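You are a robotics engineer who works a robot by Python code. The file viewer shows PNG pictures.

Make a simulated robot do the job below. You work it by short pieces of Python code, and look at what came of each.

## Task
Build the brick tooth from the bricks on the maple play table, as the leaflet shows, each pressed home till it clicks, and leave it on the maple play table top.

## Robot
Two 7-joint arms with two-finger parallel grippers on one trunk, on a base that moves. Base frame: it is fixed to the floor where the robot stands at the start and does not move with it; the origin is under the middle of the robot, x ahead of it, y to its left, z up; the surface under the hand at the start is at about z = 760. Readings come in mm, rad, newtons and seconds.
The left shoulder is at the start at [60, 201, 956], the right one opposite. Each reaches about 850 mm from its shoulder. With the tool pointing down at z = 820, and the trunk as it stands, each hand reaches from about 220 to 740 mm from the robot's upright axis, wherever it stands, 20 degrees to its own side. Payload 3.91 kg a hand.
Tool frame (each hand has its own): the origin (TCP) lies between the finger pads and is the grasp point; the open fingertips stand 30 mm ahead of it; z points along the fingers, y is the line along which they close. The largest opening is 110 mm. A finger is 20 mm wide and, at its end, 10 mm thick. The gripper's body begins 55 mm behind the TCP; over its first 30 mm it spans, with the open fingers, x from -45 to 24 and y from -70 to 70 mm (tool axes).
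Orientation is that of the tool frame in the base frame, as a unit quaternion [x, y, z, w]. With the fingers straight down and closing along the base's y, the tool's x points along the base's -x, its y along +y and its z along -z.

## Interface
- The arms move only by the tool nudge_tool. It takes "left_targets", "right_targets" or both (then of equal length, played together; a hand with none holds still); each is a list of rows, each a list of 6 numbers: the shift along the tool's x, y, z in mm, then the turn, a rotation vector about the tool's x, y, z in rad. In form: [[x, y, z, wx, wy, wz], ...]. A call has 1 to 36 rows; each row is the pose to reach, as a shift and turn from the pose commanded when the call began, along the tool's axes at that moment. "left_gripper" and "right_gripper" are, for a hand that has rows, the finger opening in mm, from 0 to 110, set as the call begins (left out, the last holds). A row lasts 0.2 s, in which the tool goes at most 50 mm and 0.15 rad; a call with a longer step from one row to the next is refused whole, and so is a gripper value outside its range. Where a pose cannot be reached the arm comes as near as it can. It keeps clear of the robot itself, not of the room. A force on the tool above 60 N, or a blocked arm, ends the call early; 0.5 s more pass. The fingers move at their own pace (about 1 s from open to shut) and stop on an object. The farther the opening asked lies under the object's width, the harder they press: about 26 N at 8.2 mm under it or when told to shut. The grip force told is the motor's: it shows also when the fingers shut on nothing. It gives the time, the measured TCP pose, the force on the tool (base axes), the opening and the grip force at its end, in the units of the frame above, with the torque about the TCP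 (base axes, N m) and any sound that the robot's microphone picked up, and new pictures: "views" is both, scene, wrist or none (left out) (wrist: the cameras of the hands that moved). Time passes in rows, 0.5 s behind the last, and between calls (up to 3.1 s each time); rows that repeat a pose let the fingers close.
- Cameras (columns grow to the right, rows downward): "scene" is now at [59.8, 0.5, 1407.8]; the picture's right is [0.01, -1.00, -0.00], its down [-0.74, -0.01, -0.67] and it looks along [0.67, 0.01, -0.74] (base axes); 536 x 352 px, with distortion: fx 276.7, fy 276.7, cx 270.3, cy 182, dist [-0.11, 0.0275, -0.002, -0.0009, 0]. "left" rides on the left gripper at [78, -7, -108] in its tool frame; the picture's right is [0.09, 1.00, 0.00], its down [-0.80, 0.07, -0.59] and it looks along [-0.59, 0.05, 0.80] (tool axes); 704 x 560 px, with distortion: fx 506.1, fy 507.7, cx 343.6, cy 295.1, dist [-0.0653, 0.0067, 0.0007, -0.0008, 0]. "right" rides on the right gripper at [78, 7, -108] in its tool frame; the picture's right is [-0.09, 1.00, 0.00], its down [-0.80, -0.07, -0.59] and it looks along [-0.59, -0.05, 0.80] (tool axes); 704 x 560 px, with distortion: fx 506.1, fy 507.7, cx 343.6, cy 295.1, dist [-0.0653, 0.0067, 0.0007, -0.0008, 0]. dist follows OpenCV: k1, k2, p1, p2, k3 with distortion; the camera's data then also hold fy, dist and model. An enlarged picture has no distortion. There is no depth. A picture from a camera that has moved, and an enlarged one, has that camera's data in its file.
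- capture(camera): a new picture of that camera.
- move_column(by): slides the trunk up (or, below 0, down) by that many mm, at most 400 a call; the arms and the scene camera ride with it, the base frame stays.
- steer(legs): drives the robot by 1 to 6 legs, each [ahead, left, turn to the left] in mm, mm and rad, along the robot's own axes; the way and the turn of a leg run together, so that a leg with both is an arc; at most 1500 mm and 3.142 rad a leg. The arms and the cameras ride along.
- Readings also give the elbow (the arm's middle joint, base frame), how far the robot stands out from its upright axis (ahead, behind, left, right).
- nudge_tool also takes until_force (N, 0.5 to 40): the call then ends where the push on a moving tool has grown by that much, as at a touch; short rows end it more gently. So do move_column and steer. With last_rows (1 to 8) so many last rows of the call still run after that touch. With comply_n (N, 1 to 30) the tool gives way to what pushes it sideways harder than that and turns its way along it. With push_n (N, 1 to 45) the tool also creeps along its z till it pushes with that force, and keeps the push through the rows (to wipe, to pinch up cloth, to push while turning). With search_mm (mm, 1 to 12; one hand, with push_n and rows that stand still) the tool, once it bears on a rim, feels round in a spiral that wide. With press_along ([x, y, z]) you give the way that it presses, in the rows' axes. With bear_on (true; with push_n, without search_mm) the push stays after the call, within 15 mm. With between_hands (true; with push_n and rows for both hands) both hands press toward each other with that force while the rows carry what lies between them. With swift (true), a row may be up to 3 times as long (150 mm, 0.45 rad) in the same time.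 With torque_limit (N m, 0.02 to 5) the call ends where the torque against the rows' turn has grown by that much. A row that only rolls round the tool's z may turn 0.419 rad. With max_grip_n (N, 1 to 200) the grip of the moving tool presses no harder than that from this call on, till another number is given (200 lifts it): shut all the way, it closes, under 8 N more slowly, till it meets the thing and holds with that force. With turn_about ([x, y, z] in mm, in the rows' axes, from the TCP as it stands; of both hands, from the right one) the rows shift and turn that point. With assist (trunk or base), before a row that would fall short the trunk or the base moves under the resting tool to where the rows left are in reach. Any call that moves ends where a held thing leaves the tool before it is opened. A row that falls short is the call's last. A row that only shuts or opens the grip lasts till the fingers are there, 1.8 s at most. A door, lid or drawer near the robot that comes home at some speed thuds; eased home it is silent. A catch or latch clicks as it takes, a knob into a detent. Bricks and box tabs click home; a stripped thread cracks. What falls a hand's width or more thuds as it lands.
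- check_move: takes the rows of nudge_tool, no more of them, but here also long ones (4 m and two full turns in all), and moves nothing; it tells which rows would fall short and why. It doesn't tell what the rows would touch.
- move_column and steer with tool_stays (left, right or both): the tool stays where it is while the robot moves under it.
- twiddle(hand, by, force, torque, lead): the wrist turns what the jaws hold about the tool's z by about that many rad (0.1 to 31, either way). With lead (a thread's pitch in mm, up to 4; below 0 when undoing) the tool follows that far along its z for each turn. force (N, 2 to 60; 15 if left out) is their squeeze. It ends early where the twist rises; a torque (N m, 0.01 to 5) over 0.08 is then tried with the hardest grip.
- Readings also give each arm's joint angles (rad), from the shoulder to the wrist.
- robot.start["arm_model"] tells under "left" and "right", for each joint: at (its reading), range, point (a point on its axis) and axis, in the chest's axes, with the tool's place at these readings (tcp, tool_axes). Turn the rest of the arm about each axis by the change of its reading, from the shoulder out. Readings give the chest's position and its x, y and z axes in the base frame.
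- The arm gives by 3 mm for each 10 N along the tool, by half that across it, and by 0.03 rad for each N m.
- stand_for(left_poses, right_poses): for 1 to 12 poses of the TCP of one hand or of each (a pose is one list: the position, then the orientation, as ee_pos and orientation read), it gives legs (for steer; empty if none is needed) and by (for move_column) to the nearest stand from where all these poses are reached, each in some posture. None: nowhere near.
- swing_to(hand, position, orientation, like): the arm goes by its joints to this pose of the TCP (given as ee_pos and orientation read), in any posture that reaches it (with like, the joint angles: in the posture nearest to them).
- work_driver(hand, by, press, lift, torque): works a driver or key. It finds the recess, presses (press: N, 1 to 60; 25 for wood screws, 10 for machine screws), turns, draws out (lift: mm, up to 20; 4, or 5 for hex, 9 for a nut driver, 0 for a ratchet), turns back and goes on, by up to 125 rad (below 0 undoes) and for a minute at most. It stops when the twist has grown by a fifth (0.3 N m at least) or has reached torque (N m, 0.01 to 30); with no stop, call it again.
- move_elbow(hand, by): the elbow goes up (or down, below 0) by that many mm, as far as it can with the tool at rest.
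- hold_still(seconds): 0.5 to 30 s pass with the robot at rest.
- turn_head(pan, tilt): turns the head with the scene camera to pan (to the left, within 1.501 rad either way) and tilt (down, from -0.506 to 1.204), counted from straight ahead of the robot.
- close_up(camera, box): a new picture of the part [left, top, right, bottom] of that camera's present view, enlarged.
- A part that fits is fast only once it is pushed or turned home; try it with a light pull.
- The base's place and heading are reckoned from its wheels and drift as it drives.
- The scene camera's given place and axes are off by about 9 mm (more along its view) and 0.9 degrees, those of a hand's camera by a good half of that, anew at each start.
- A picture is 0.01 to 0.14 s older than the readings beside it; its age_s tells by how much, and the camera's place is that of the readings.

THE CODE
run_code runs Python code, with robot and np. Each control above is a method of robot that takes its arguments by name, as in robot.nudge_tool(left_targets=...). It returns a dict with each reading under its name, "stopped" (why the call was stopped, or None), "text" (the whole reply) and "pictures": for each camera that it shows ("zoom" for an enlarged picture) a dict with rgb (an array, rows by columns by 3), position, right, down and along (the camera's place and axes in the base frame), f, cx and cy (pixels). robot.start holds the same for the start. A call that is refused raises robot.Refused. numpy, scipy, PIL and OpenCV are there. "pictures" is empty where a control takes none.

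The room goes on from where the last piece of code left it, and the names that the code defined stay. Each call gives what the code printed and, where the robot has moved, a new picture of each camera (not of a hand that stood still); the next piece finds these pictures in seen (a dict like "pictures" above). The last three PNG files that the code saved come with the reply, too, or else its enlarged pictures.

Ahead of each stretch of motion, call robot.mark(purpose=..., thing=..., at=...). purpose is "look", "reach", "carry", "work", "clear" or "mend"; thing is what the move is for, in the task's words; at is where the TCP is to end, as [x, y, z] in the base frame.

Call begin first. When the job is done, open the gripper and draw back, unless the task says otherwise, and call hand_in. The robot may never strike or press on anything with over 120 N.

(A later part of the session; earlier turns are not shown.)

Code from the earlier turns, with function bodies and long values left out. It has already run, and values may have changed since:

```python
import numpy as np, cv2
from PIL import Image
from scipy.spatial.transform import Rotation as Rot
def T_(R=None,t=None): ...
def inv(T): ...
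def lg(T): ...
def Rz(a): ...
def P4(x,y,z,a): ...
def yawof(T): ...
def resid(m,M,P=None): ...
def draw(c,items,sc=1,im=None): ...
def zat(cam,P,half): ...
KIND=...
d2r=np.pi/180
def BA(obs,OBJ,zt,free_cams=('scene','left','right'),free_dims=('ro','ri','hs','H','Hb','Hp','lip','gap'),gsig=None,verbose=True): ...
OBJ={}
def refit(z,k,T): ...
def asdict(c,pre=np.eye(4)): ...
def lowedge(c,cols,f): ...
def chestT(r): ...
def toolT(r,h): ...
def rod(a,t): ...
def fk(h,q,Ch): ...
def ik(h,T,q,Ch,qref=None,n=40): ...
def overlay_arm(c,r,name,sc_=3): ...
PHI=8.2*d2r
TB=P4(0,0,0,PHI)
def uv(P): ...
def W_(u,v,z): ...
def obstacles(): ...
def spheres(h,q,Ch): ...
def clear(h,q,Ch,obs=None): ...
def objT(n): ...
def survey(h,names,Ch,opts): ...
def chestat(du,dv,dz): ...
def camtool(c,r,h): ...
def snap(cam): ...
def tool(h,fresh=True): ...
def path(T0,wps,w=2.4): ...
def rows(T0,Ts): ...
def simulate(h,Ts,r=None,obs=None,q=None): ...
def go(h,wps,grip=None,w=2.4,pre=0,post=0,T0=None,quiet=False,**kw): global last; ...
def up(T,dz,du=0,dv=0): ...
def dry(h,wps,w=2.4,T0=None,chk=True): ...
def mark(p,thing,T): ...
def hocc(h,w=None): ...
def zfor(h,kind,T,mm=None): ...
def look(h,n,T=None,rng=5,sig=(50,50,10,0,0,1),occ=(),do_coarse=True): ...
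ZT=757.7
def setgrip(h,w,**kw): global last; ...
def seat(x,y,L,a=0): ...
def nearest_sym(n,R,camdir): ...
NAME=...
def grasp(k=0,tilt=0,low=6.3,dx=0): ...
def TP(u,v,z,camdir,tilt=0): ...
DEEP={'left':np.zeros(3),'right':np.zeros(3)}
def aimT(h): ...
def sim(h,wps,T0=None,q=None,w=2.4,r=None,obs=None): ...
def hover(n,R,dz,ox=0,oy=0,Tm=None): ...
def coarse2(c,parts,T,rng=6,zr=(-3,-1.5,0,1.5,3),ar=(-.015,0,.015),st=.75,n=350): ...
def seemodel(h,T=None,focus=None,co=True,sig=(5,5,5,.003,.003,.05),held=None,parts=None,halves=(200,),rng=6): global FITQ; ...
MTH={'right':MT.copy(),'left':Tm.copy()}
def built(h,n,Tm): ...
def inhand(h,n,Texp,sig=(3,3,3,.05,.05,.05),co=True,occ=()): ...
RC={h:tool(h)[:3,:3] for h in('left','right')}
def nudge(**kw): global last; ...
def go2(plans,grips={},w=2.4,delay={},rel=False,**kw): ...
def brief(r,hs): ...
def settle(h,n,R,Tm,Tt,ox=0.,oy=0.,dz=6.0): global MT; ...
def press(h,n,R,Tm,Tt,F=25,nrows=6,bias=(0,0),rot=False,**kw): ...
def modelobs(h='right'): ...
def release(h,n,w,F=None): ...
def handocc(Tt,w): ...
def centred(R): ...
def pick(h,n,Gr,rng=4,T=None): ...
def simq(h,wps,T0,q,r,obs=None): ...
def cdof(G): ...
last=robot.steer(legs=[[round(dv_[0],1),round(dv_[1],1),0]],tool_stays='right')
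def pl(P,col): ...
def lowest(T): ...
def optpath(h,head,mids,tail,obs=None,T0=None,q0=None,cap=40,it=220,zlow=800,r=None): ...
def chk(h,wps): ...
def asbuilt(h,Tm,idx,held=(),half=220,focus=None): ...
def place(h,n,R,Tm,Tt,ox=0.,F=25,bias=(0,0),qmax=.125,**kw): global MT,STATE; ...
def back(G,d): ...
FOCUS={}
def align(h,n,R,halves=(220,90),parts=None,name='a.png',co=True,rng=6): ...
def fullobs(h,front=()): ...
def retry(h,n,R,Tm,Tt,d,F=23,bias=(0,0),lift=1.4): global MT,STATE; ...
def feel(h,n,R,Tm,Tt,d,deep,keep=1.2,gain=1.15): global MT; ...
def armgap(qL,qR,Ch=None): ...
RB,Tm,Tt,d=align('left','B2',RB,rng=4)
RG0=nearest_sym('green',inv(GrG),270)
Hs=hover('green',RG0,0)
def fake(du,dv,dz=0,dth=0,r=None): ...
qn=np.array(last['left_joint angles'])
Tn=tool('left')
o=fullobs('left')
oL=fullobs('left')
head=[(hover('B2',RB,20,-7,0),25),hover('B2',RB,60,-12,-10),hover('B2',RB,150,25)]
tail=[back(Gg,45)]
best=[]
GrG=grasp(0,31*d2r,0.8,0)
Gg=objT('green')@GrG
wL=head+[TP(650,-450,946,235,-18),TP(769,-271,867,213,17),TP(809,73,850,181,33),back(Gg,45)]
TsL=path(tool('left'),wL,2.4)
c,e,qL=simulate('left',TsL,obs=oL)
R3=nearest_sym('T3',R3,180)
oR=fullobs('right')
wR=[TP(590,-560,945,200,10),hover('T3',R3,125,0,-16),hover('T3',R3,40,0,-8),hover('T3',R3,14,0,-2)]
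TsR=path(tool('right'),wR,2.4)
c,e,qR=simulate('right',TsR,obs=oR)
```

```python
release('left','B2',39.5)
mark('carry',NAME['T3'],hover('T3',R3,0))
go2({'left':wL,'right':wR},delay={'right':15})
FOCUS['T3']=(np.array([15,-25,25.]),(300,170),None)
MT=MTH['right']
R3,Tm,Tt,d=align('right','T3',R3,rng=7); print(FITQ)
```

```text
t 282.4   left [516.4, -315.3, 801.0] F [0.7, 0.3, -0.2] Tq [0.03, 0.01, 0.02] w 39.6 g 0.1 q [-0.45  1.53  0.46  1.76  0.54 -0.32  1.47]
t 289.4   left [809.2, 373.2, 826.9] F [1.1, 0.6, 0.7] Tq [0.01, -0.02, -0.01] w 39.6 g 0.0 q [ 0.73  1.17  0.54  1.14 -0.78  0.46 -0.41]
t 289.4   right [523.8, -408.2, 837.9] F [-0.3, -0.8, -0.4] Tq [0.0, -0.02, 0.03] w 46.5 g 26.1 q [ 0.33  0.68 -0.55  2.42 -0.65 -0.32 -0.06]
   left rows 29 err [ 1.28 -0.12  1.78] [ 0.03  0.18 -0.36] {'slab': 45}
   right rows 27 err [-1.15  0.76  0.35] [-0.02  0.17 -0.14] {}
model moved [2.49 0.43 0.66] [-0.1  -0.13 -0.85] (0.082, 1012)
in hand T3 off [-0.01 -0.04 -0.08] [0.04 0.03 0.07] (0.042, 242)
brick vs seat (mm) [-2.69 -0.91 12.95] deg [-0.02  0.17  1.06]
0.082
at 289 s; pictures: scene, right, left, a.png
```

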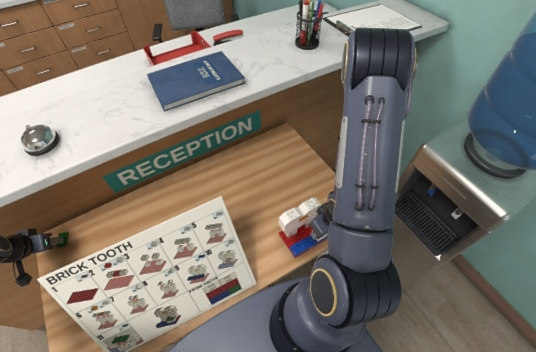

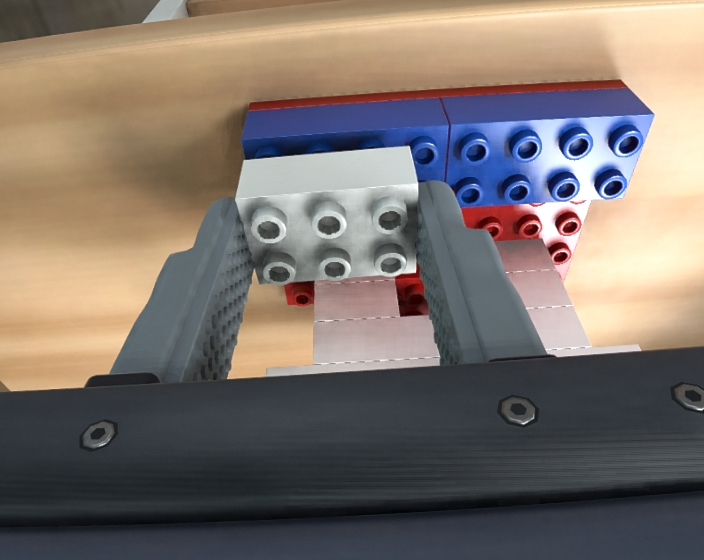

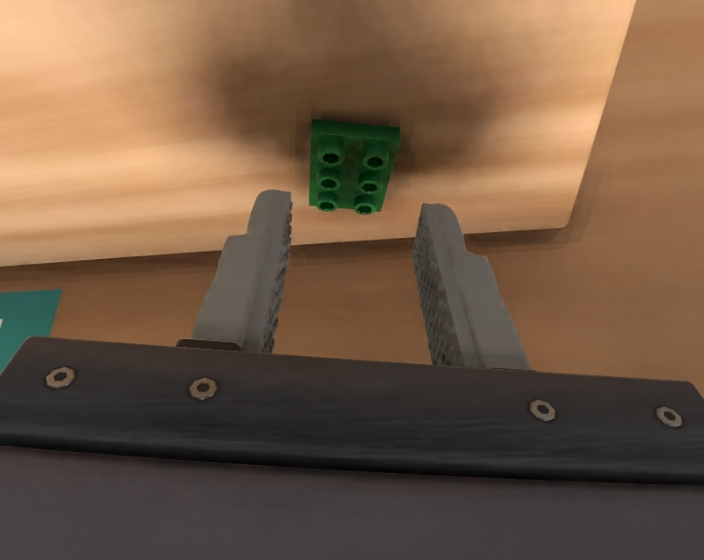

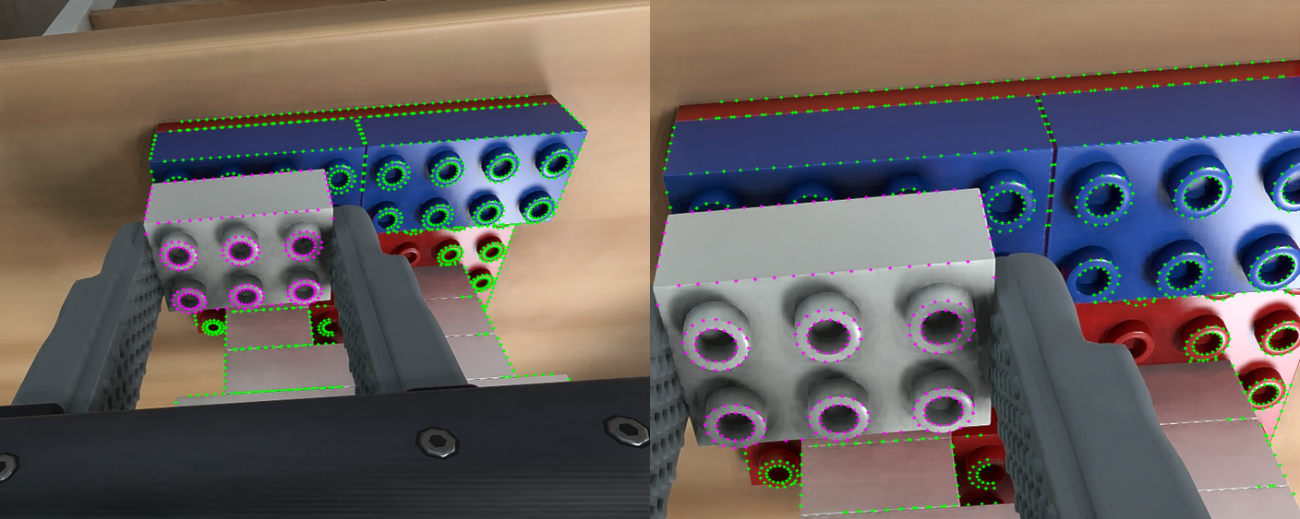

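```python
R3,Tm,Tt,d=settle('right','T3',R3,Tm,Tt,dz=5.8); print(FITQ)
```

```text
t 290.4   right [524.5, -412.8, 829.5] F [0.3, 0.3, -1.2] Tq [0.0, 0.01, -0.01] w 46.5 g 25.5 q [ 0.34  0.71 -0.56  2.41 -0.64 -0.35 -0.06]
model moved [-0.68  0.8   0.59] [ 0.03  0.16 -0.08] (0.079, 932)
in hand T3 off [-0.01 -0.01  0.02] [0.03 0.02 0.01] (0.042, 242)
brick vs seat (mm) [ 1.38 -0.45  6.4 ] deg [ 0.25 -0.04  0.05]
0.079
at 290 s; pictures: scene, right, a.png
```

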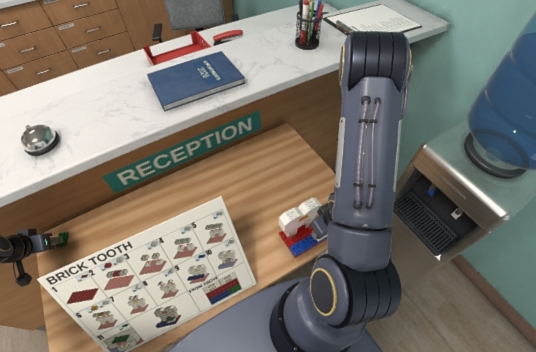

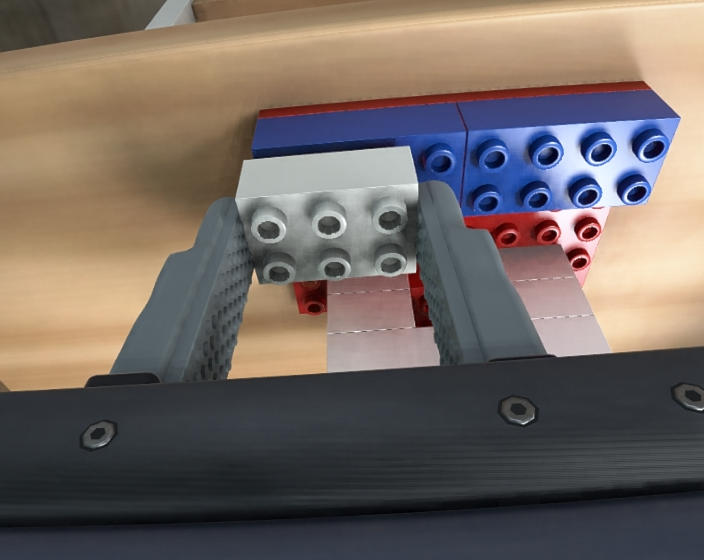

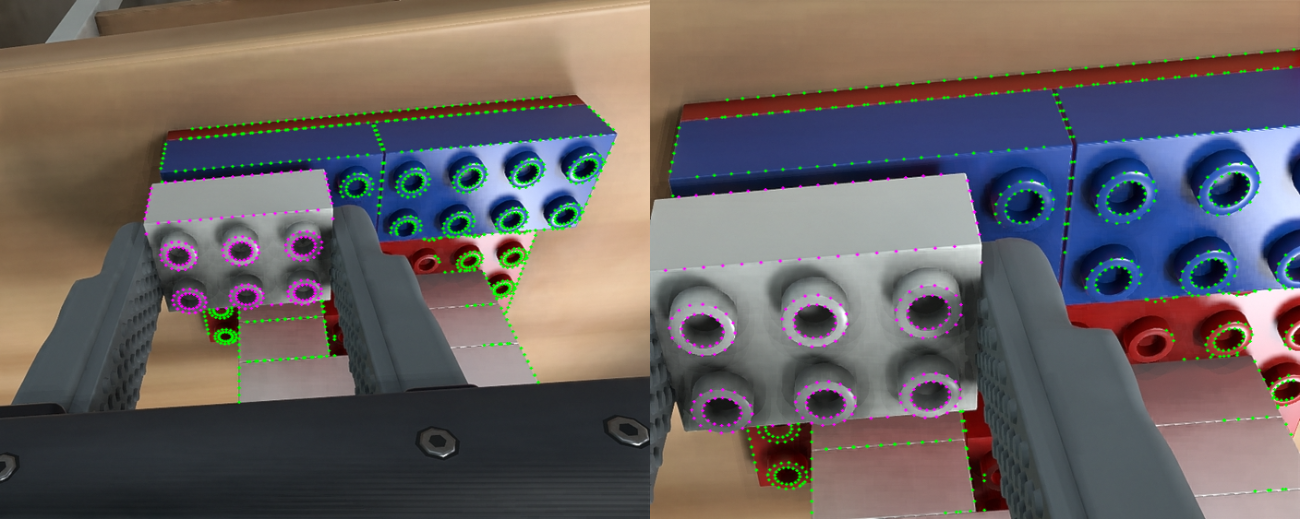

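```python
def trim(h,n,R,Tm,Tt,d,dz=5.2,gain=1.0):
    global MT
    Tg=T_(None,Tm[:3,:3]@np.array([-gain*d[0],-gain*d[1],dz-d[2]]))@Tt
    mark('carry',NAME[n],hover(n,R,0,0,0,Tm))
    nudge(**{h+'_targets':rows(Tt,[Tg])}); brief(last,[h])
    MT=Tm; return align(h,n,R,rng=3)
R3,Tm,Tt,d=trim('right','T3',R3,Tm,Tt,d)
if np.abs(d[:2]).max()<0.6 and FITQ<.12:
    ok=press('right','T3',R3,Tm,Tt,F=26,bias=(d[0]/2,d[1]/2))
    MT=Tm; R3,Tm,Tt,d=align('right','T3',R3,rng=4); print(ok)
```

```text
t 290.9   right [525.0, -410.6, 828.7] F [-0.9, -0.5, 0.1] Tq [0.03, -0.01, 0.01] w 46.5 g 25.6 q [ 0.33  0.72 -0.56  2.41 -0.63 -0.35 -0.06]
model moved [-0.33 -1.04 -0.09] [-0.1  -0.04  0.01] (0.083, 909)
in hand T3 off [-0.01  0.   -0.01] [-0.03  0.02  0.03] (0.04, 241)
brick vs seat (mm) [-0.32 -0.15  4.76] deg [ 0.19 -0.02  0.12]
t 292.4   right [525.7, -411.4, 823.1] F [-0.5, -0.7, 28.0] Tq [0.0, 0.04, 0.03] w 46.5 g 25.6 q [ 0.34  0.75 -0.55  2.4  -0.63 -0.37 -0.07]
  > heard: click
model moved [ 0.49 -0.04 -2.51] [ 0.14 -0.01  0.1 ] (0.076, 883)
in hand T3 off [-0.02  0.01  0.15] [ 0.01  0.15 -0.02] (0.044, 242)
brick vs seat (mm) [ 0.02  0.15 -0.03] deg [0.33 0.03 0.01]
True
at 292 s; pictures: scene, right, a.png
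```

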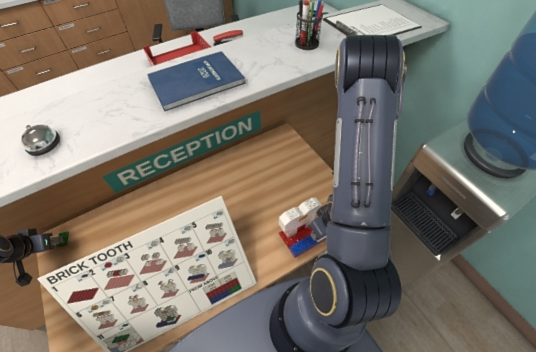

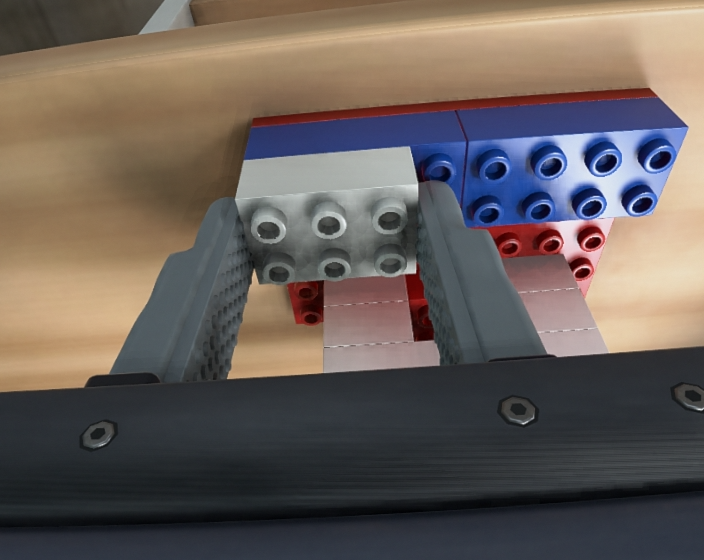

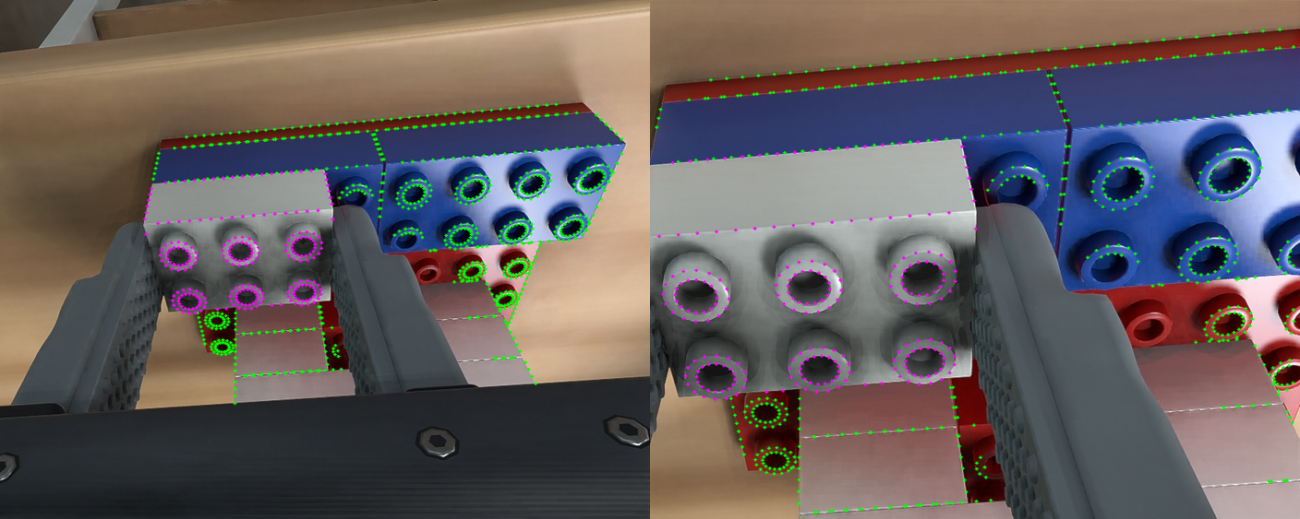

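```python
built('right','T3',Tm)
snap('left'); z,TG,ms=look('left','green',rng=6)
Image.fromarray(draw(z,[(KIND['green'],TG,[],(0,255,255))])).save('a.png')
print(uv(TG[:3,3]),(yawof(TG)-PHI)/d2r)
Gg=TG@GrG; oL=fullobs('left'); oR=fullobs('right')
Tq,qg=sim('left',[Gg],obs=oL)
def spot(u,v,cd): return TB@P4(u,v,ZT,(cd-180)*d2r)
print(cdof(spot(700,-400,150)@GrG))
Ch=chestT(last); qR0=np.array(last['right_joint angles']); TR0=tool('right')
for (u,v,cd) in [(720,-400,150),(720,-400,120),(720,-350,120),(740,-350,150),(740,-300,120),(720,-350,90),(700,-330,90),(740,-380,135),(760,-380,150),(700,-420,135)]:
    S=spot(u,v,cd); w=[up(Gg,50,-25),TP(800,0,850,165,31),up(S@GrG,50,30,60),S@GrG]
    c,e,qs=simulate('left',path(Gg,w,2.4),q=qg,obs=oL)
    cl={k:round(x) for k,x in clear('left',qs[-1],Ch,oL).items() if x<90}
    Gs=[S@grasp(k,6*d2r,1,0) for k in (1,3)]; G2=min(Gs,key=lambda G:abs(cdof(G)%360-220))
    c2,e2,q2=simulate('right',path(TR0,[up(TR0,125,-14),TP(620,-450,950,200,8),back(G2,45),G2],2.4),obs=oR)
    print((u,v,cd),'L',cl,round(e,1),np.round(qs[-1],2),'| R',round(cdof(G2)),{k:round(x) for k,x in clear('right',q2[-1],Ch,oR).items() if x<90},round(e2,1))
```

```text
green [849.19 363.33 759.52] yaw -9.78 (0.05, 237) moved [ 1.85 -0.19  1.82]
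[892.33 238.5  759.52] -17.98136778972427
left rows 4 {'slab': (45, 0), 'panel': (53, 3)} ikerr 0.0 qend [ 0.69  1.3   0.55  0.98 -0.78  0.49 -0.45] min|q6| 0.47 max dq 0.06
150.0
(720, -400, 150) L {'leaf': 7, 'm_low': 62, 'm_mid': 47, 'm_top': 52} 0.0 [-0.94  1.63 -0.31  1.07 -0.43  0.24  0.78] | R 240 {'slab': 85} 0.0
(720, -400, 120) L {'leaf': -11, 'm_low': 83, 'm_mid': 75, 'm_top': 79} 0.0 [-0.51  1.58  0.22  1.08 -0.89  0.3   0.21] | R 210 {'m_mid': 70, 'm_top': 66} 0.0
(720, -350, 120) L {'leaf': -9, 'strut': 77} 0.0 [-0.45  1.49  0.16  1.25 -0.94  0.19  0.25] | R 210 {'m_mid': 69, 'm_top': 65} 0.0
(740, -350, 150) L {'leaf': -30, 'm_mid': 76, 'm_top': 79} 0.0 [-0.86  1.56 -0.32  1.19 -0.47  0.14  0.74] | R 240 {'slab': 68} 0.0
(740, -300, 120) L {'leaf': 7, 'strut': 42} 0.0 [-0.31  1.44  0.21  1.31 -1.01  0.19  0.18] | R 210 {'leaf': 79, 'slab': 73} 0.0
(720, -350, 90) L {'leaf': 5, 'slab': 90} 0.0 [-0.1   1.68  0.73  1.03 -0.99  0.66 -0.69] | R 180 {'leaf': 89, 'm_mid': 62, 'm_top': 61} 0.0
(700, -330, 90) L {'leaf': 4, 'strut': 66} 0.0 [-0.06  1.62  0.69  1.19 -1.04  0.59 -0.61] | R 180 {'leaf': 62, 'm_low': 89, 'm_mid': 55, 'm_top': 57} 0.0
(740, -380, 135) L {'leaf': -20, 'm_mid': 80, 'm_top': 83} 0.0 [-0.67  1.56 -0.05  1.1  -0.71  0.21  0.5 ] | R 225 {'slab': 72} 0.0
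(760, -380, 150) L {'leaf': -17} 0.0 [-0.8   1.63 -0.24  0.99 -0.52  0.28  0.72] | R 240 {'slab': 52} 0.0
(700, -420, 135) L {'leaf': -6, 'm_low': 53, 'm_mid': 35, 'm_top': 35} 0.0 [-0.82  1.59 -0.12  1.09 -0.62  0.2   0.58] | R 225 {'m_low': 82, 'm_mid': 66, 'm_top': 62} 0.0
at 292 s; pictures: a.png
```

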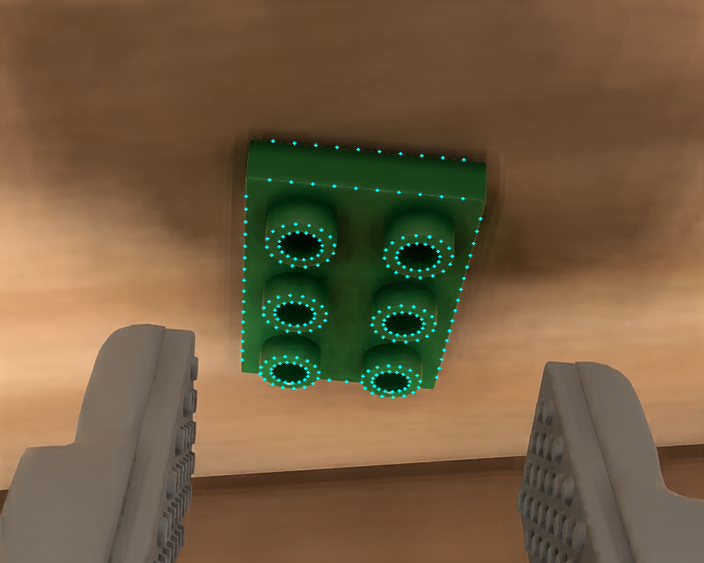

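```python
res=[]
qmid={}
for cd in (60,75,90,105,180,195,210,225,240,270):
    for u in (680,710,740,770,800):
        for v in (-200,-250,-300,-350,-400,-450,-500):
            S=spot(u,v,cd); w=[up(Gg,50,-25),TP(800,0,850,(162+cd)/2,31),S@GrG]
            q=qg.copy()
            for T in path(Gg,w,2.4)[::2]+[S@GrG]: q,e=ik('left',T,q,Ch,n=10)
            q,e=ik('left',S@GrG,q,Ch,n=30)
            cl=clear('left',q,Ch,oL); mL=min(cl.values())
            if e>.5 or mL<22: continue
            for k in (1,3):
                G2=S@grasp(k,8*d2r,1,0); c_=cdof(G2)%360
                if not 100<c_<290: continue
                q2=qR0.copy()
                for T in path(TR0,[up(TR0,125,-14),G2],2.4)[::2]+[G2]: q2,e2=ik('right',T,q2,Ch,n=10)
                q2,e2=ik('right',G2,q2,Ch,n=30); cr=clear('right',q2,Ch,oR)
                res.append((round(min(mL,min(cr.values()))),u,v,cd,round(c_),min(cl,key=cl.get),round(mL),min(cr,key=cr.get),round(min(cr.values())),round(e2,1),np.round(q,2)))
res.sort(key=lambda r:-r[0])
for r in res[:30]: print(r)
Image.fromarray(np.zeros((8,8,3),np.uint8)).save('a.png')
```

```text
(47, 740, -350, 210, 120, 'leaf', 47, 'slab', 69, 0.0, array([-1.03,  1.91, -0.75,  0.55,  0.04,  1.  ,  1.58]))
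(40, 710, -350, 225, 135, 'm_mid', 40, 'leaf', 58, 0.0, array([-1.02,  1.98, -0.8 ,  0.37,  0.1 ,  1.25,  1.82]))
(33, 740, -400, 195, 285, 'm_mid', 33, 'slab', 55, 0.0, array([-1.02,  1.94, -0.69,  0.44, -0.03,  0.94,  1.4 ]))
(33, 740, -400, 195, 105, 'm_mid', 33, 'slab', 62, 0.0, array([-1.02,  1.94, -0.69,  0.44, -0.03,  0.94,  1.4 ]))
(32, 740, -350, 195, 285, 'm_mid', 32, 'slab', 53, 0.0, array([-1.09,  1.81, -0.68,  0.82, -0.01,  0.7 ,  1.36]))
(32, 740, -350, 195, 105, 'm_mid', 32, 'slab', 62, 0.0, array([-1.09,  1.81, -0.68,  0.82, -0.01,  0.7 ,  1.36]))
(31, 710, -300, 240, 150, 'leaf', 35, 'leaf', 31, 0.0, array([-1.  ,  1.93, -0.82,  0.5 ,  0.16,  1.28,  1.97]))
(30, 710, -300, 225, 135, 'm_mid', 39, 'leaf', 30, 0.0, array([-1.12,  1.85, -0.78,  0.79,  0.13,  1.  ,  1.75]))
(29, 740, -300, 210, 120, 'leaf', 29, 'leaf', 53, 0.0, array([-1.09,  1.8 , -0.74,  0.88,  0.06,  0.78,  1.53]))
(29, 740, -300, 225, 135, 'leaf', 29, 'leaf', 52, 0.0, array([-1.01,  1.89, -0.79,  0.62,  0.1 ,  1.07,  1.74]))
(28, 740, -400, 180, 270, 'm_mid', 28, 'slab', 60, 0.0, array([-1.06,  1.82, -0.58,  0.73, -0.1 ,  0.64,  1.17]))
(28, 740, -450, 180, 270, 'm_mid', 28, 'slab', 62, 0.0, array([-0.95,  2.02, -0.58,  0.2 , -0.13,  0.95,  1.18]))
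(28, 770, -400, 180, 270, 'leaf', 28, 'slab', 38, 0.0, array([-0.95,  1.87, -0.56,  0.55, -0.15,  0.73,  1.13]))
(25, 740, -350, 180, 270, 'leaf', 25, 'slab', 59, 0.0, array([-1.08,  1.72, -0.59,  1.  , -0.1 ,  0.46,  1.14]))
(25, 710, -300, 195, 285, 'leaf', 25, 'slab', 74, 0.0, array([-1.19,  1.71, -0.69,  1.18,  0.04,  0.48,  1.33]))
(25, 710, -300, 195, 105, 'leaf', 25, 'leaf', 37, 0.0, array([-1.19,  1.71, -0.69,  1.18,  0.04,  0.48,  1.33]))
(25, 770, -350, 195, 285, 'leaf', 25, 'slab', 31, 0.0, array([-0.99,  1.85, -0.67,  0.67, -0.05,  0.77,  1.33]))
(25, 770, -350, 195, 105, 'leaf', 25, 'slab', 38, 0.0, array([-0.99,  1.85, -0.67,  0.67, -0.05,  0.77,  1.33]))
(11, 680, -300, 240, 150, 'm_mid', 33, 'leaf', 11, 0.0, array([-1.11,  1.89, -0.8 ,  0.69,  0.2 ,  1.2 ,  1.98]))
(-1, 680, -250, 240, 150, 'leaf', 34, 'leaf', -1, 0.0, array([-1.16,  1.8 , -0.8 ,  0.97,  0.21,  1.01,  1.91]))
at 292 s; pictures: a.png
```

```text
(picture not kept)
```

```python
for (u,v,cd) in [(740,-350,210),(730,-340,210),(735,-340,205),(725,-330,215)]:
    S=spot(u,v,cd); GS=S@GrG
    w=optpath('left',[up(Gg,35,-20)],[(815,20,845,175,35),(770,-230,835,200,25)],[up(GS,25,5,10),GS],obs=oL,T0=Gg,q0=qg,it=150,zlow=790)
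    print((u,v,cd)); T,q=sim('left',w,T0=Gg,q=qg,obs=oL)
    chk('left',[Gg]+w)
Image.fromarray(np.zeros((8,8,3),np.uint8)).save('a.png')
```

```text
[[823.0, 25.0, 843.0, 170.0, 33.0], [765.0, -280.0, 872.0, 215.0, 23.0]]
(740, -350, 210)
left rows 18 {'leaf': (38, 14), 'slab': (48, 1), 'panel': (58, 0), 'm_low': (51, 17), 'm_mid': (47, 17), 'm_top': (50, 17)} ikerr 0.0 qend [-1.02  1.9  -0.69  0.55 -0.04  1.    1.6 ] min|q6| 0.01 max dq 0.23
check: every row is in reach
[[813.0, 24.0, 847.0, 177.0, 32.0], [766.0, -287.0, 875.0, 213.0, 25.0]]
(730, -340, 210)
left rows 18 {'leaf': (39, 14), 'slab': (48, 1), 'panel': (58, 0), 'm_low': (42, 17), 'm_mid': (37, 17), 'm_top': (40, 16)} ikerr 0.0 qend [-1.06  1.85 -0.66  0.69 -0.06  0.92  1.62] min|q6| 0.0 max dq 0.27
check: every row is in reach
[[822.0, 18.0, 848.0, 171.0, 34.0], [756.0, -274.0, 886.0, 209.0, 22.0]]
(735, -340, 205)
left rows 18 {'leaf': (38, 14), 'slab': (48, 1), 'panel': (58, 0), 'm_low': (41, 17), 'm_mid': (36, 17), 'm_top': (39, 16)} ikerr 0.0 qend [-1.07  1.83 -0.67  0.75 -0.05  0.84  1.53] min|q6| 0.02 max dq 0.24
check: every row is in reach
[[816.0, 21.0, 849.0, 173.0, 32.0], [764.0, -284.0, 877.0, 213.0, 23.0]]
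(725, -330, 215)
left rows 18 {'leaf': (39, 14), 'slab': (48, 1), 'panel': (58, 0), 'm_low': (43, 17), 'm_mid': (38, 17), 'm_top': (42, 17)} ikerr 0.0 qend [-1.06  1.85 -0.67  0.69 -0.04  0.96  1.68] min|q6| 0.01 max dq 0.24
check: every row is in reach
at 292 s; pictures: scene, a.png
```

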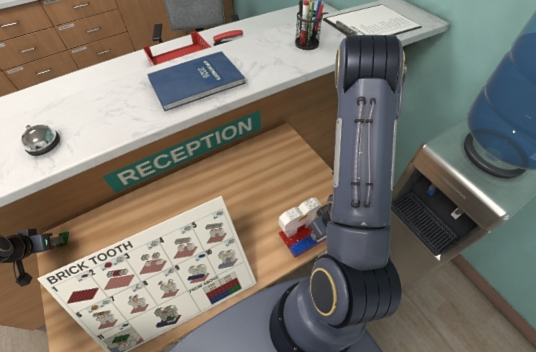

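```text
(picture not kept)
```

```python
release('right','T3',66)
Tn=tool('right'); WAIT=TP(590,-610,945,165,8)
wW=[(up(Tn,35,-7),30),up(Tn,120,-14,-15),WAIT]
T,qW=sim('right',wW,obs=oR)
S=spot(735,-345,210); GS=S@GrG
wC=[up(Gg,35,-20),TP(818,24,845,173,33),TP(766,-284,873,213,24),up(GS,25,5,10),GS]
c,e,qs=simulate('left',path(Gg,wC,2.4),q=qg,obs=oL); print(c,[round(armgap(q,qW)) for q in qs])
assert min(armgap(q,qW) for q in qs)>50
mark('reach',NAME['green'],Gg)
RC['left']=RC['left']
go2({'right':wW,'left':[(Gg,25)]},grips={'left':48},rel=True)
RG,z0,T0_=inhand('left','green',inv(GrG),sig=(3,3,3,.005,.005,.05))
print(np.round(lg(GrG@RG),3))
Image.fromarray(draw(z0,[(KIND['green'],T0_,[],(0,255,255))])).save('a.png')
```

```text
t 294.2   right [525.6, -412.2, 824.0] F [0.3, 0.4, -0.5] Tq [-0.03, -0.01, -0.01] w 65.5 g 0.1 q [ 0.34  0.74 -0.55  2.4  -0.62 -0.36 -0.07]
right rows 10 {'m_low': (43, 0), 'm_mid': (30, 0), 'm_top': (19, 0)} ikerr 0.0 qend [ 0.78  0.42  0.11  1.82 -0.46  0.59 -0.09] min|q6| 0.12 max dq 0.31
{'leaf': (39, 14), 'slab': (48, 1), 'panel': (58, 0), 'm_low': (46, 17), 'm_mid': (42, 17), 'm_top': (45, 16)} [474, 472, 464, 448, 424, 397, 371, 345, 309, 271, 234, 203, 179, 159, 140, 117, 101, 98]
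t 297.4   right [670.7, -518.6, 944.2] F [-0.7, -0.3, -0.2] Tq [0.02, 0.01, -0.02] w 65.5 g 0.0 q [ 0.74  0.41  0.05  1.83 -0.42  0.58 -0.13]
t 297.4   left [833.1, 366.2, 791.7] F [-0.6, 0.1, 0.2] Tq [-0.01, 0.0, -0.02] w 47.5 g 0.0 q [ 0.69  1.3   0.55  0.97 -0.77  0.49 -0.47]
   right rows 10 err [ 1.62  1.21 -0.02] [-0.14  0.12  0.03] {}
   left rows 4 err [0.12 0.2  0.49] [0.23 0.2  0.15] {'slab': 56, 'panel': 55}
in hand green off [ 0.18  0.14 -0.71] [ 0.11 -0.13  0.12] (0.06, 245)
[ 0.18  0.14 -0.71  0.   -0.    0.  ]
at 297 s; pictures: scene, right, left, a.png
```

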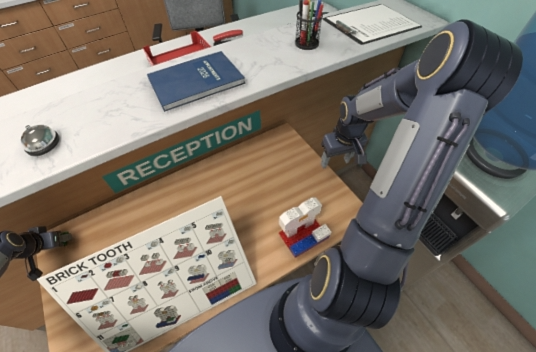

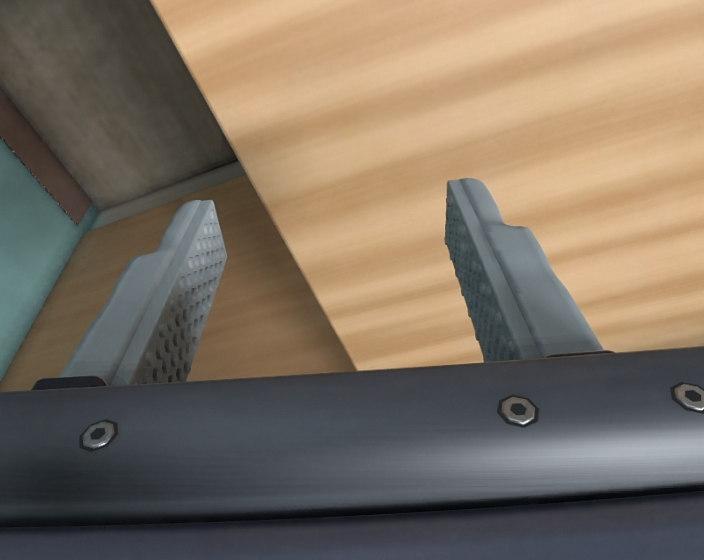

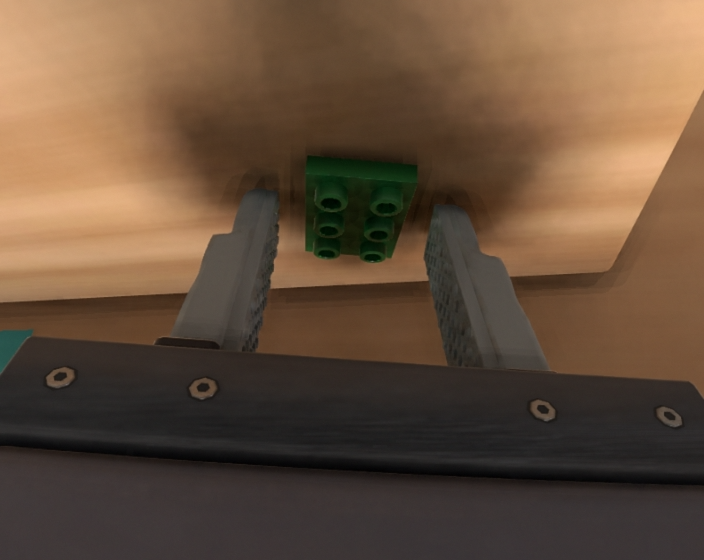

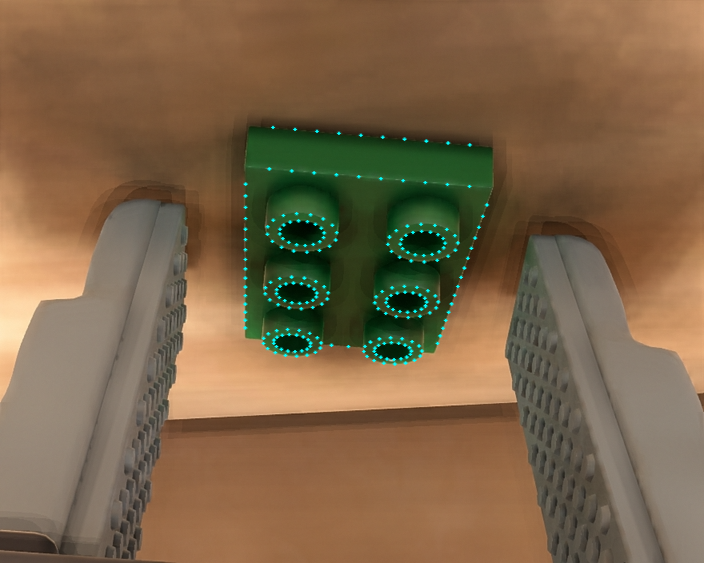

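```python
setgrip('left',0)
RG,z1,T1_=inhand('left','green',centred(RG),sig=(1,1,1,.01,.01,.02),co=True)
print(np.round(lg(GrG@RG),3))
Image.fromarray(draw(z1,[(KIND['green'],T1_,[],(0,255,255))])).save('a.png')
```

```text
t 298.7   left [833.1, 366.2, 791.8] F [0.7, 0.4, -0.7] Tq [0.01, 0.03, 0.02] w 30.8 g 25.8 q [ 0.69  1.3   0.55  0.98 -0.77  0.49 -0.47]
in hand green off [-0.59  0.15  0.19] [ 0.09 -0.03  0.14] (0.057, 220)
[-0.41  0.15 -0.52  0.   -0.    0.  ]
at 299 s; pictures: scene, left, a.png
```

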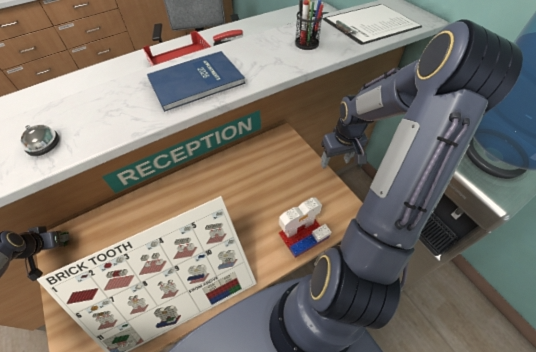

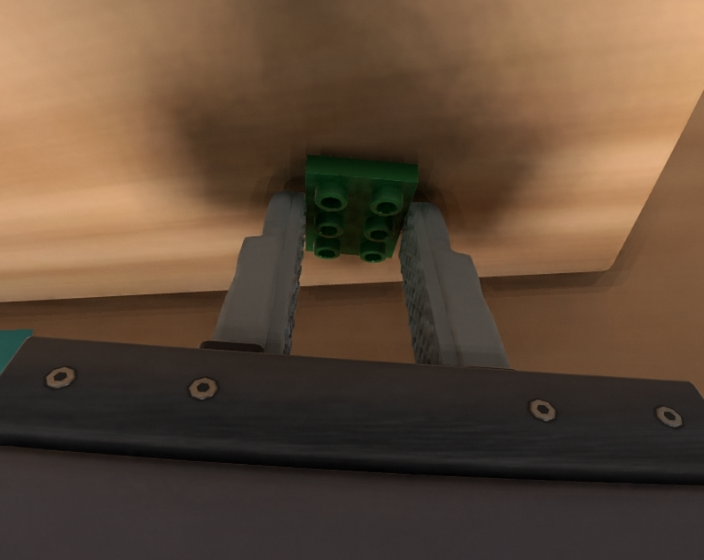

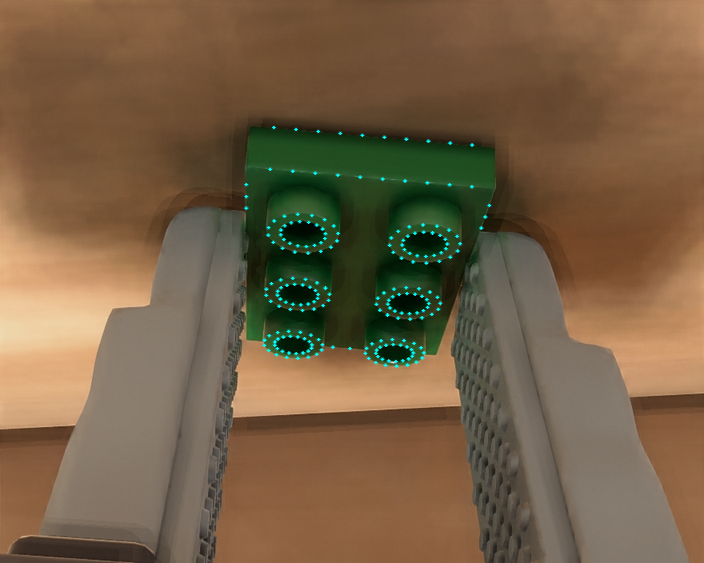

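```python
Gn=tool('left'); GS=spot(735,-345,210)@inv(RG)
wC=[(up(Gn,35,-20),30),TP(818,24,845,173,33),TP(766,-284,873,213,24),up(GS,28,5,10),up(GS,9)]
sim('left',wC,obs=oL)
mark('carry',NAME['green'],GS)
go2({'left':wC})
RG2,z1,T1_=inhand('left','green',RG,sig=(1,1,1,.02,.02,.02),co=True)
print(np.round(T1_[:3,3],1), np.round(T1_[:3,2],3))
Image.fromarray(draw(z1,[(KIND['green'],T1_,[],(0,255,255))])).save('a.png')
```

```text
left rows 18 {'leaf': (40, 14), 'slab': (47, 2), 'panel': (57, 0), 'm_low': (51, 17), 'm_mid': (42, 17), 'm_top': (43, 17)} ikerr 0.0 qend [-1.06  1.85 -0.7   0.67 -0.    0.94  1.58] min|q6| 0.0 max dq 0.25
t 303.4   left [766.5, -246.2, 797.6] F [0.3, -0.2, 0.1] Tq [0.0, -0.02, 0.01] w 30.8 g 25.7 q [-1.07  1.85 -0.73  0.67  0.03  0.93  1.57]
   left rows 18 err [-0.68 -1.64  1.77] [0.04 0.01 0.16] {'leaf': 55}
in hand green off [ 0.06  0.03 -0.26] [0.17 0.07 0.14] (0.07, 220)
[ 778.9 -237.   765.3] [ 0. -0.  1.]
at 303 s; pictures: scene, left, a.png
```

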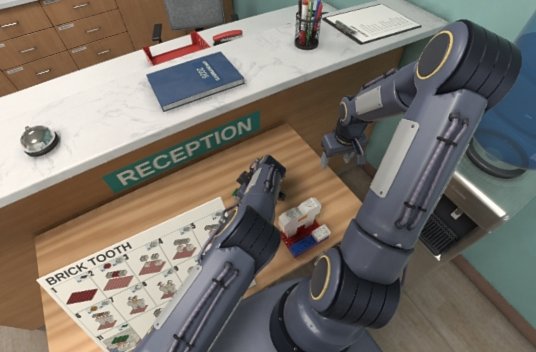

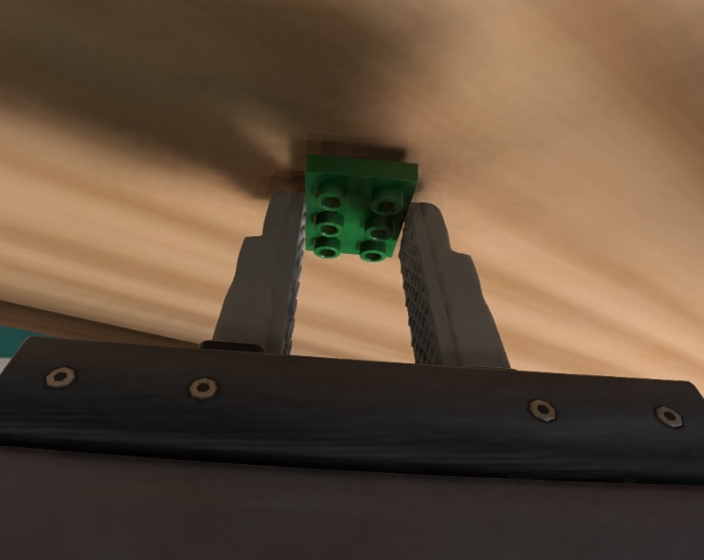

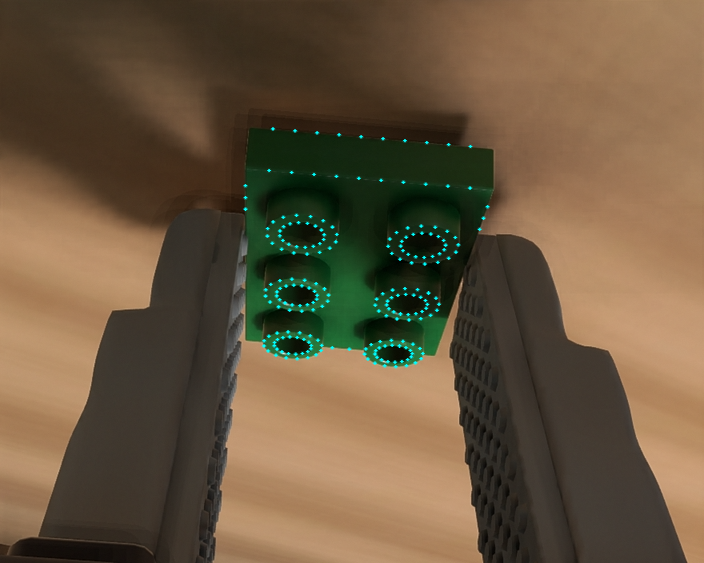

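```python
Tn=tool('left')
nudge(left_targets=rows(Tn,[up(Tn,-k) for k in (3,5,6.5,8,9.5)]),until_force=2.5); brief(last,['left']); print(last['stopped'])
RG2,z1,T1_=inhand('left','green',RG2,sig=(1,1,1,.02,.02,.02),co=True)
print(np.round(T1_[:3,3],1), np.round(T1_[:3,2],3))
Image.fromarray(draw(z1,[(KIND['green'],T1_,[],(0,255,255))])).save('a.png')
```

```text
t 304.9 stop stopped in row 5 (left hand): the force on the tool changed by as much as was asked; the commanded pose now lies on the row's line, as far along as the tool got left [766.2, -246.3, 792.4] F [0.5, 0.9, 0.7] Tq [-0.02, -0.02, 0.01] w 30.8 g 26.0 q [-1.06  1.87 -0.73  0.66  0.03  0.93  1.57]
  > stopped in row 5 (left hand): the force on the tool changed by as much as was asked; the commanded pose now lies on the row's line, as far along as the tool got
stopped in row 5 (left hand): the force on the tool changed by as much as was asked; the commanded pose now lies on the row's line, as far along as the tool got
in hand green off [-0.19 -0.03  0.08] [-0.08 -0.02 -0.05] (0.06, 220)
[ 777.8 -237.7  758.5] [0. 0. 1.]
at 305 s; pictures: scene, left, a.png
```

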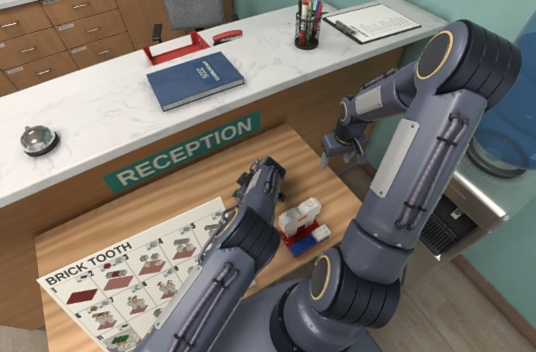

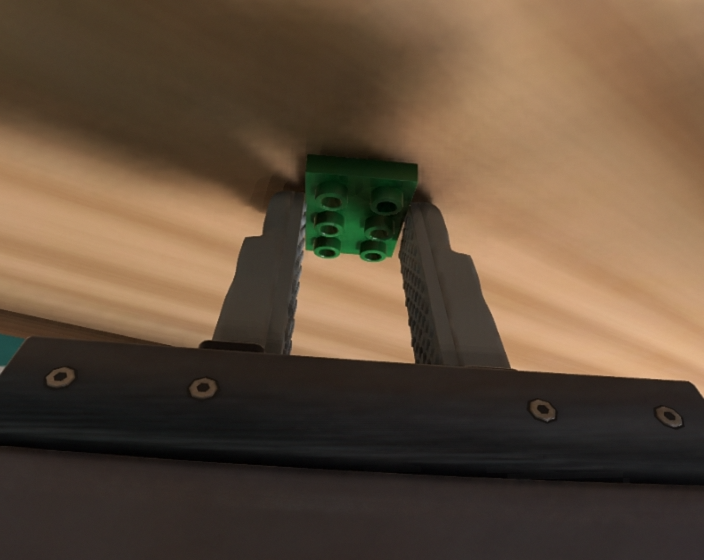

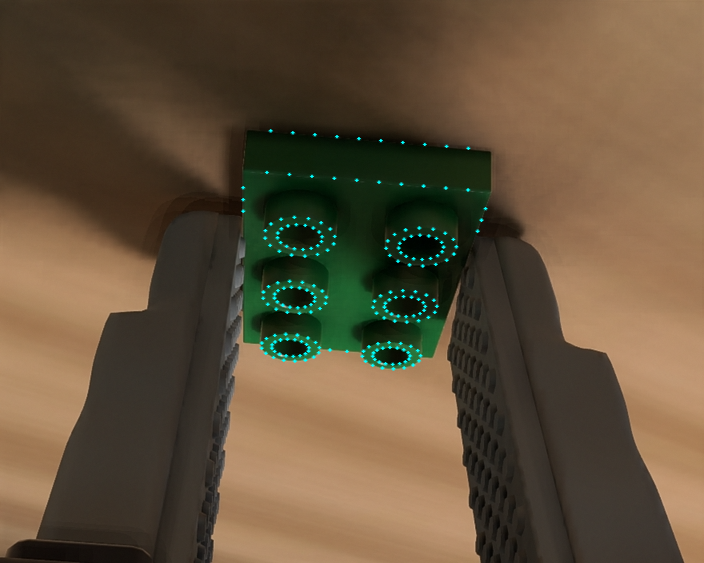

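```python
TGs=T1_.copy(); OBJ['green']=[TGs[0,3],TGs[1,3],yawof(TGs)]
print(objT('green')[:3,3], uv(TGs[:3,3]), (yawof(TGs)-PHI)/d2r)
MT=MTH['right']; oR=fullobs('right')
for tl in (0,3,5,7):
    Gr=min([grasp(k,tl*d2r,1.3,0) for k in (1,3)],key=lambda g:abs(cdof(objT('green')@g)%360-120))
    Rr=nearest_sym('green',inv(Gr),180)
    print(tl,cdof(objT('green')@Gr)); sim('right',[TP(520,-480,950,180,8),hover('green',Rr,100,0,-10),hover('green',Rr,0)],obs=oR)
GrR=min([grasp(k,5*d2r,1.3,0) for k in (1,3)],key=lambda g:abs(cdof(objT('green')@g)%360-120)); GR=objT('green')@GrR
Tn=tool('left')
wL=[(up(Tn,28,5,10),25),TP(766,-284,873,213,24),TP(800,-40,865,180,32)]
TsL=path(Tn,wL,2.4); c,e,qL=simulate('left',TsL,obs=oL); print(c,e,len(qL))
wR=[TP(690,-430,925,135,6),back(GR,42)]
T,q=sim('right',wR,obs=oR); sim('right',[GR],T0=T,q=q,obs=oR)
c,e,qR=simulate('right',path(tool('right'),wR,2.4),obs=oR)
for dl in (3,5,7):
    print(dl,[round(armgap(qL[min(i,len(qL)-1)],qR[min(max(i-dl,0),len(qR)-1)])) for i in range(len(qR)+dl)])
chk('left',wL); chk('right',wR)
Image.fromarray(np.zeros((8,8,3),np.uint8)).save('a.png')
```

```text
[ 777.8  -237.66  757.7 ] [ 735.95 -346.17  758.46] 29.844510941020964
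0 119.84451094102096
right rows 10 {'m_low': (39, 9), 'm_mid': (22, 9), 'm_top': (7, 9)} ikerr 0.0 qend [ 0.23  0.7  -0.53  2.33 -1.15 -0.05  0.57] min|q6| 0.01 max dq 0.2
3 119.84451094102096
right rows 10 {'m_low': (41, 9), 'm_mid': (26, 9), 'm_top': (11, 9)} ikerr 0.0 qend [ 0.08  0.77 -0.74  2.36 -1.14 -0.25  0.59] min|q6| 0.02 max dq 0.29
5 119.84451094102096
right rows 10 {'m_low': (43, 9), 'm_mid': (28, 9), 'm_top': (15, 9)} ikerr 0.0 qend [ 0.06  0.8  -0.78  2.38 -1.07 -0.33  0.51] min|q6| 0.12 max dq 0.44
7 119.84451094102096
right rows 10 {'m_low': (44, 9), 'm_mid': (31, 9), 'm_top': (18, 9)} ikerr 0.0 qend [ 0.05  0.82 -0.83  2.4  -1.01 -0.41  0.45] min|q6| 0.12 max dq 0.51
{'leaf': (37, 9), 'slab': (69, 4), 'm_low': (51, 0), 'm_mid': (44, 0), 'm_top': (45, 0)} 0.0 11
right rows 10 {'leaf': (66, 6), 'slab': (51, 9)} ikerr 0.0 qend [-0.13  1.04 -0.25  1.55 -0.41  0.56  1.4 ] min|q6| 0.56 max dq 0.26
right rows 4 {'slab': (53, 0)} ikerr 0.0 qend [-0.09  1.14 -0.25  1.5  -0.42  0.5   1.4 ] min|q6| 0.5 max dq 0.03
3 [89, 97, 122, 141, 153, 163, 179, 191, 205, 195, 166, 141, 133]
5 [89, 97, 122, 141, 160, 179, 201, 227, 258, 273, 248, 206, 166, 141, 133]
7 [89, 97, 122, 141, 160, 179, 207, 243, 280, 295, 293, 281, 248, 206, 166, 141, 133]
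check: every row is in reach
check: right hand would fall short: row 5, 6, 7, 8, 9, 10 (row 5: the arm would meet the other arm; short by 16.0 mm and 0.035 rad; another posture of the arm reaches the last pose; with assist the robot looks for a place from which the rows are in reach)
at 305 s; pictures: scene, a.png
```

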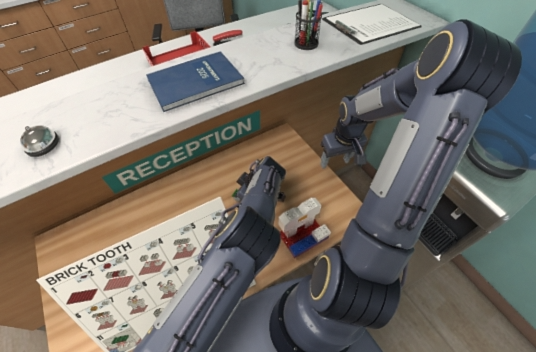

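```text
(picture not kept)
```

```python
GrR=min([grasp(k,7*d2r,1.1,0) for k in (1,3)],key=lambda g:abs(cdof(objT('green')@g)%360-120)); GR=objT('green')@GrR
mark('clear',NAME['green'],wL[-1])
setgrip('left',44); DEEP['left']=np.zeros(3)
Tn=tool('left'); wL[0]=(up(Tn,28,5,10),25)
wR=[TP(690,-430,925,135,6),back(GR,42)]
mark('reach',NAME['green'],GR)
go2({'left':wL,'right':wR},delay={'right':5})
snap('right'); z,TG,ms=look('right','green',rng=6)
Image.fromarray(draw(z,[(KIND['green'],TG,[],(0,255,255))])).save('a.png')
```

```text
t 305.7   left [766.3, -246.7, 792.3] F [0.1, 0.6, -0.2] Tq [0.0, -0.07, -0.01] w 43.9 g 0.0 q [-1.06  1.87 -0.73  0.66  0.03  0.94  1.57]
t 309.7   left [796.8, 75.7, 865.6] F [-0.8, -0.3, 0.0] Tq [-0.01, 0.0, 0.0] w 43.9 g 0.1 q [-0.57  1.17 -0.57  1.63 -0.32 -0.02  0.65]
t 309.7   right [774.8, -230.2, 833.9] F [-0.1, -1.0, 0.6] Tq [0.03, 0.05, -0.03] w 65.5 g 0.1 q [-0.18  1.04 -0.3   1.57 -0.41  0.53  1.43]
   left rows 11 err [-0.19  0.43 -2.02] [-0.3   0.03 -0.1 ] {'leaf': 36}
   right rows 15 err [-1.19  0.57  0.97] [ 0.13 -0.14  0.23] {'slab': 54}
green [ 776.26 -239.5   757.11] yaw 38.19 (0.027, 240) moved [-1.55 -1.84 -0.59]
at 310 s; pictures: scene, right, left, a.png
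```

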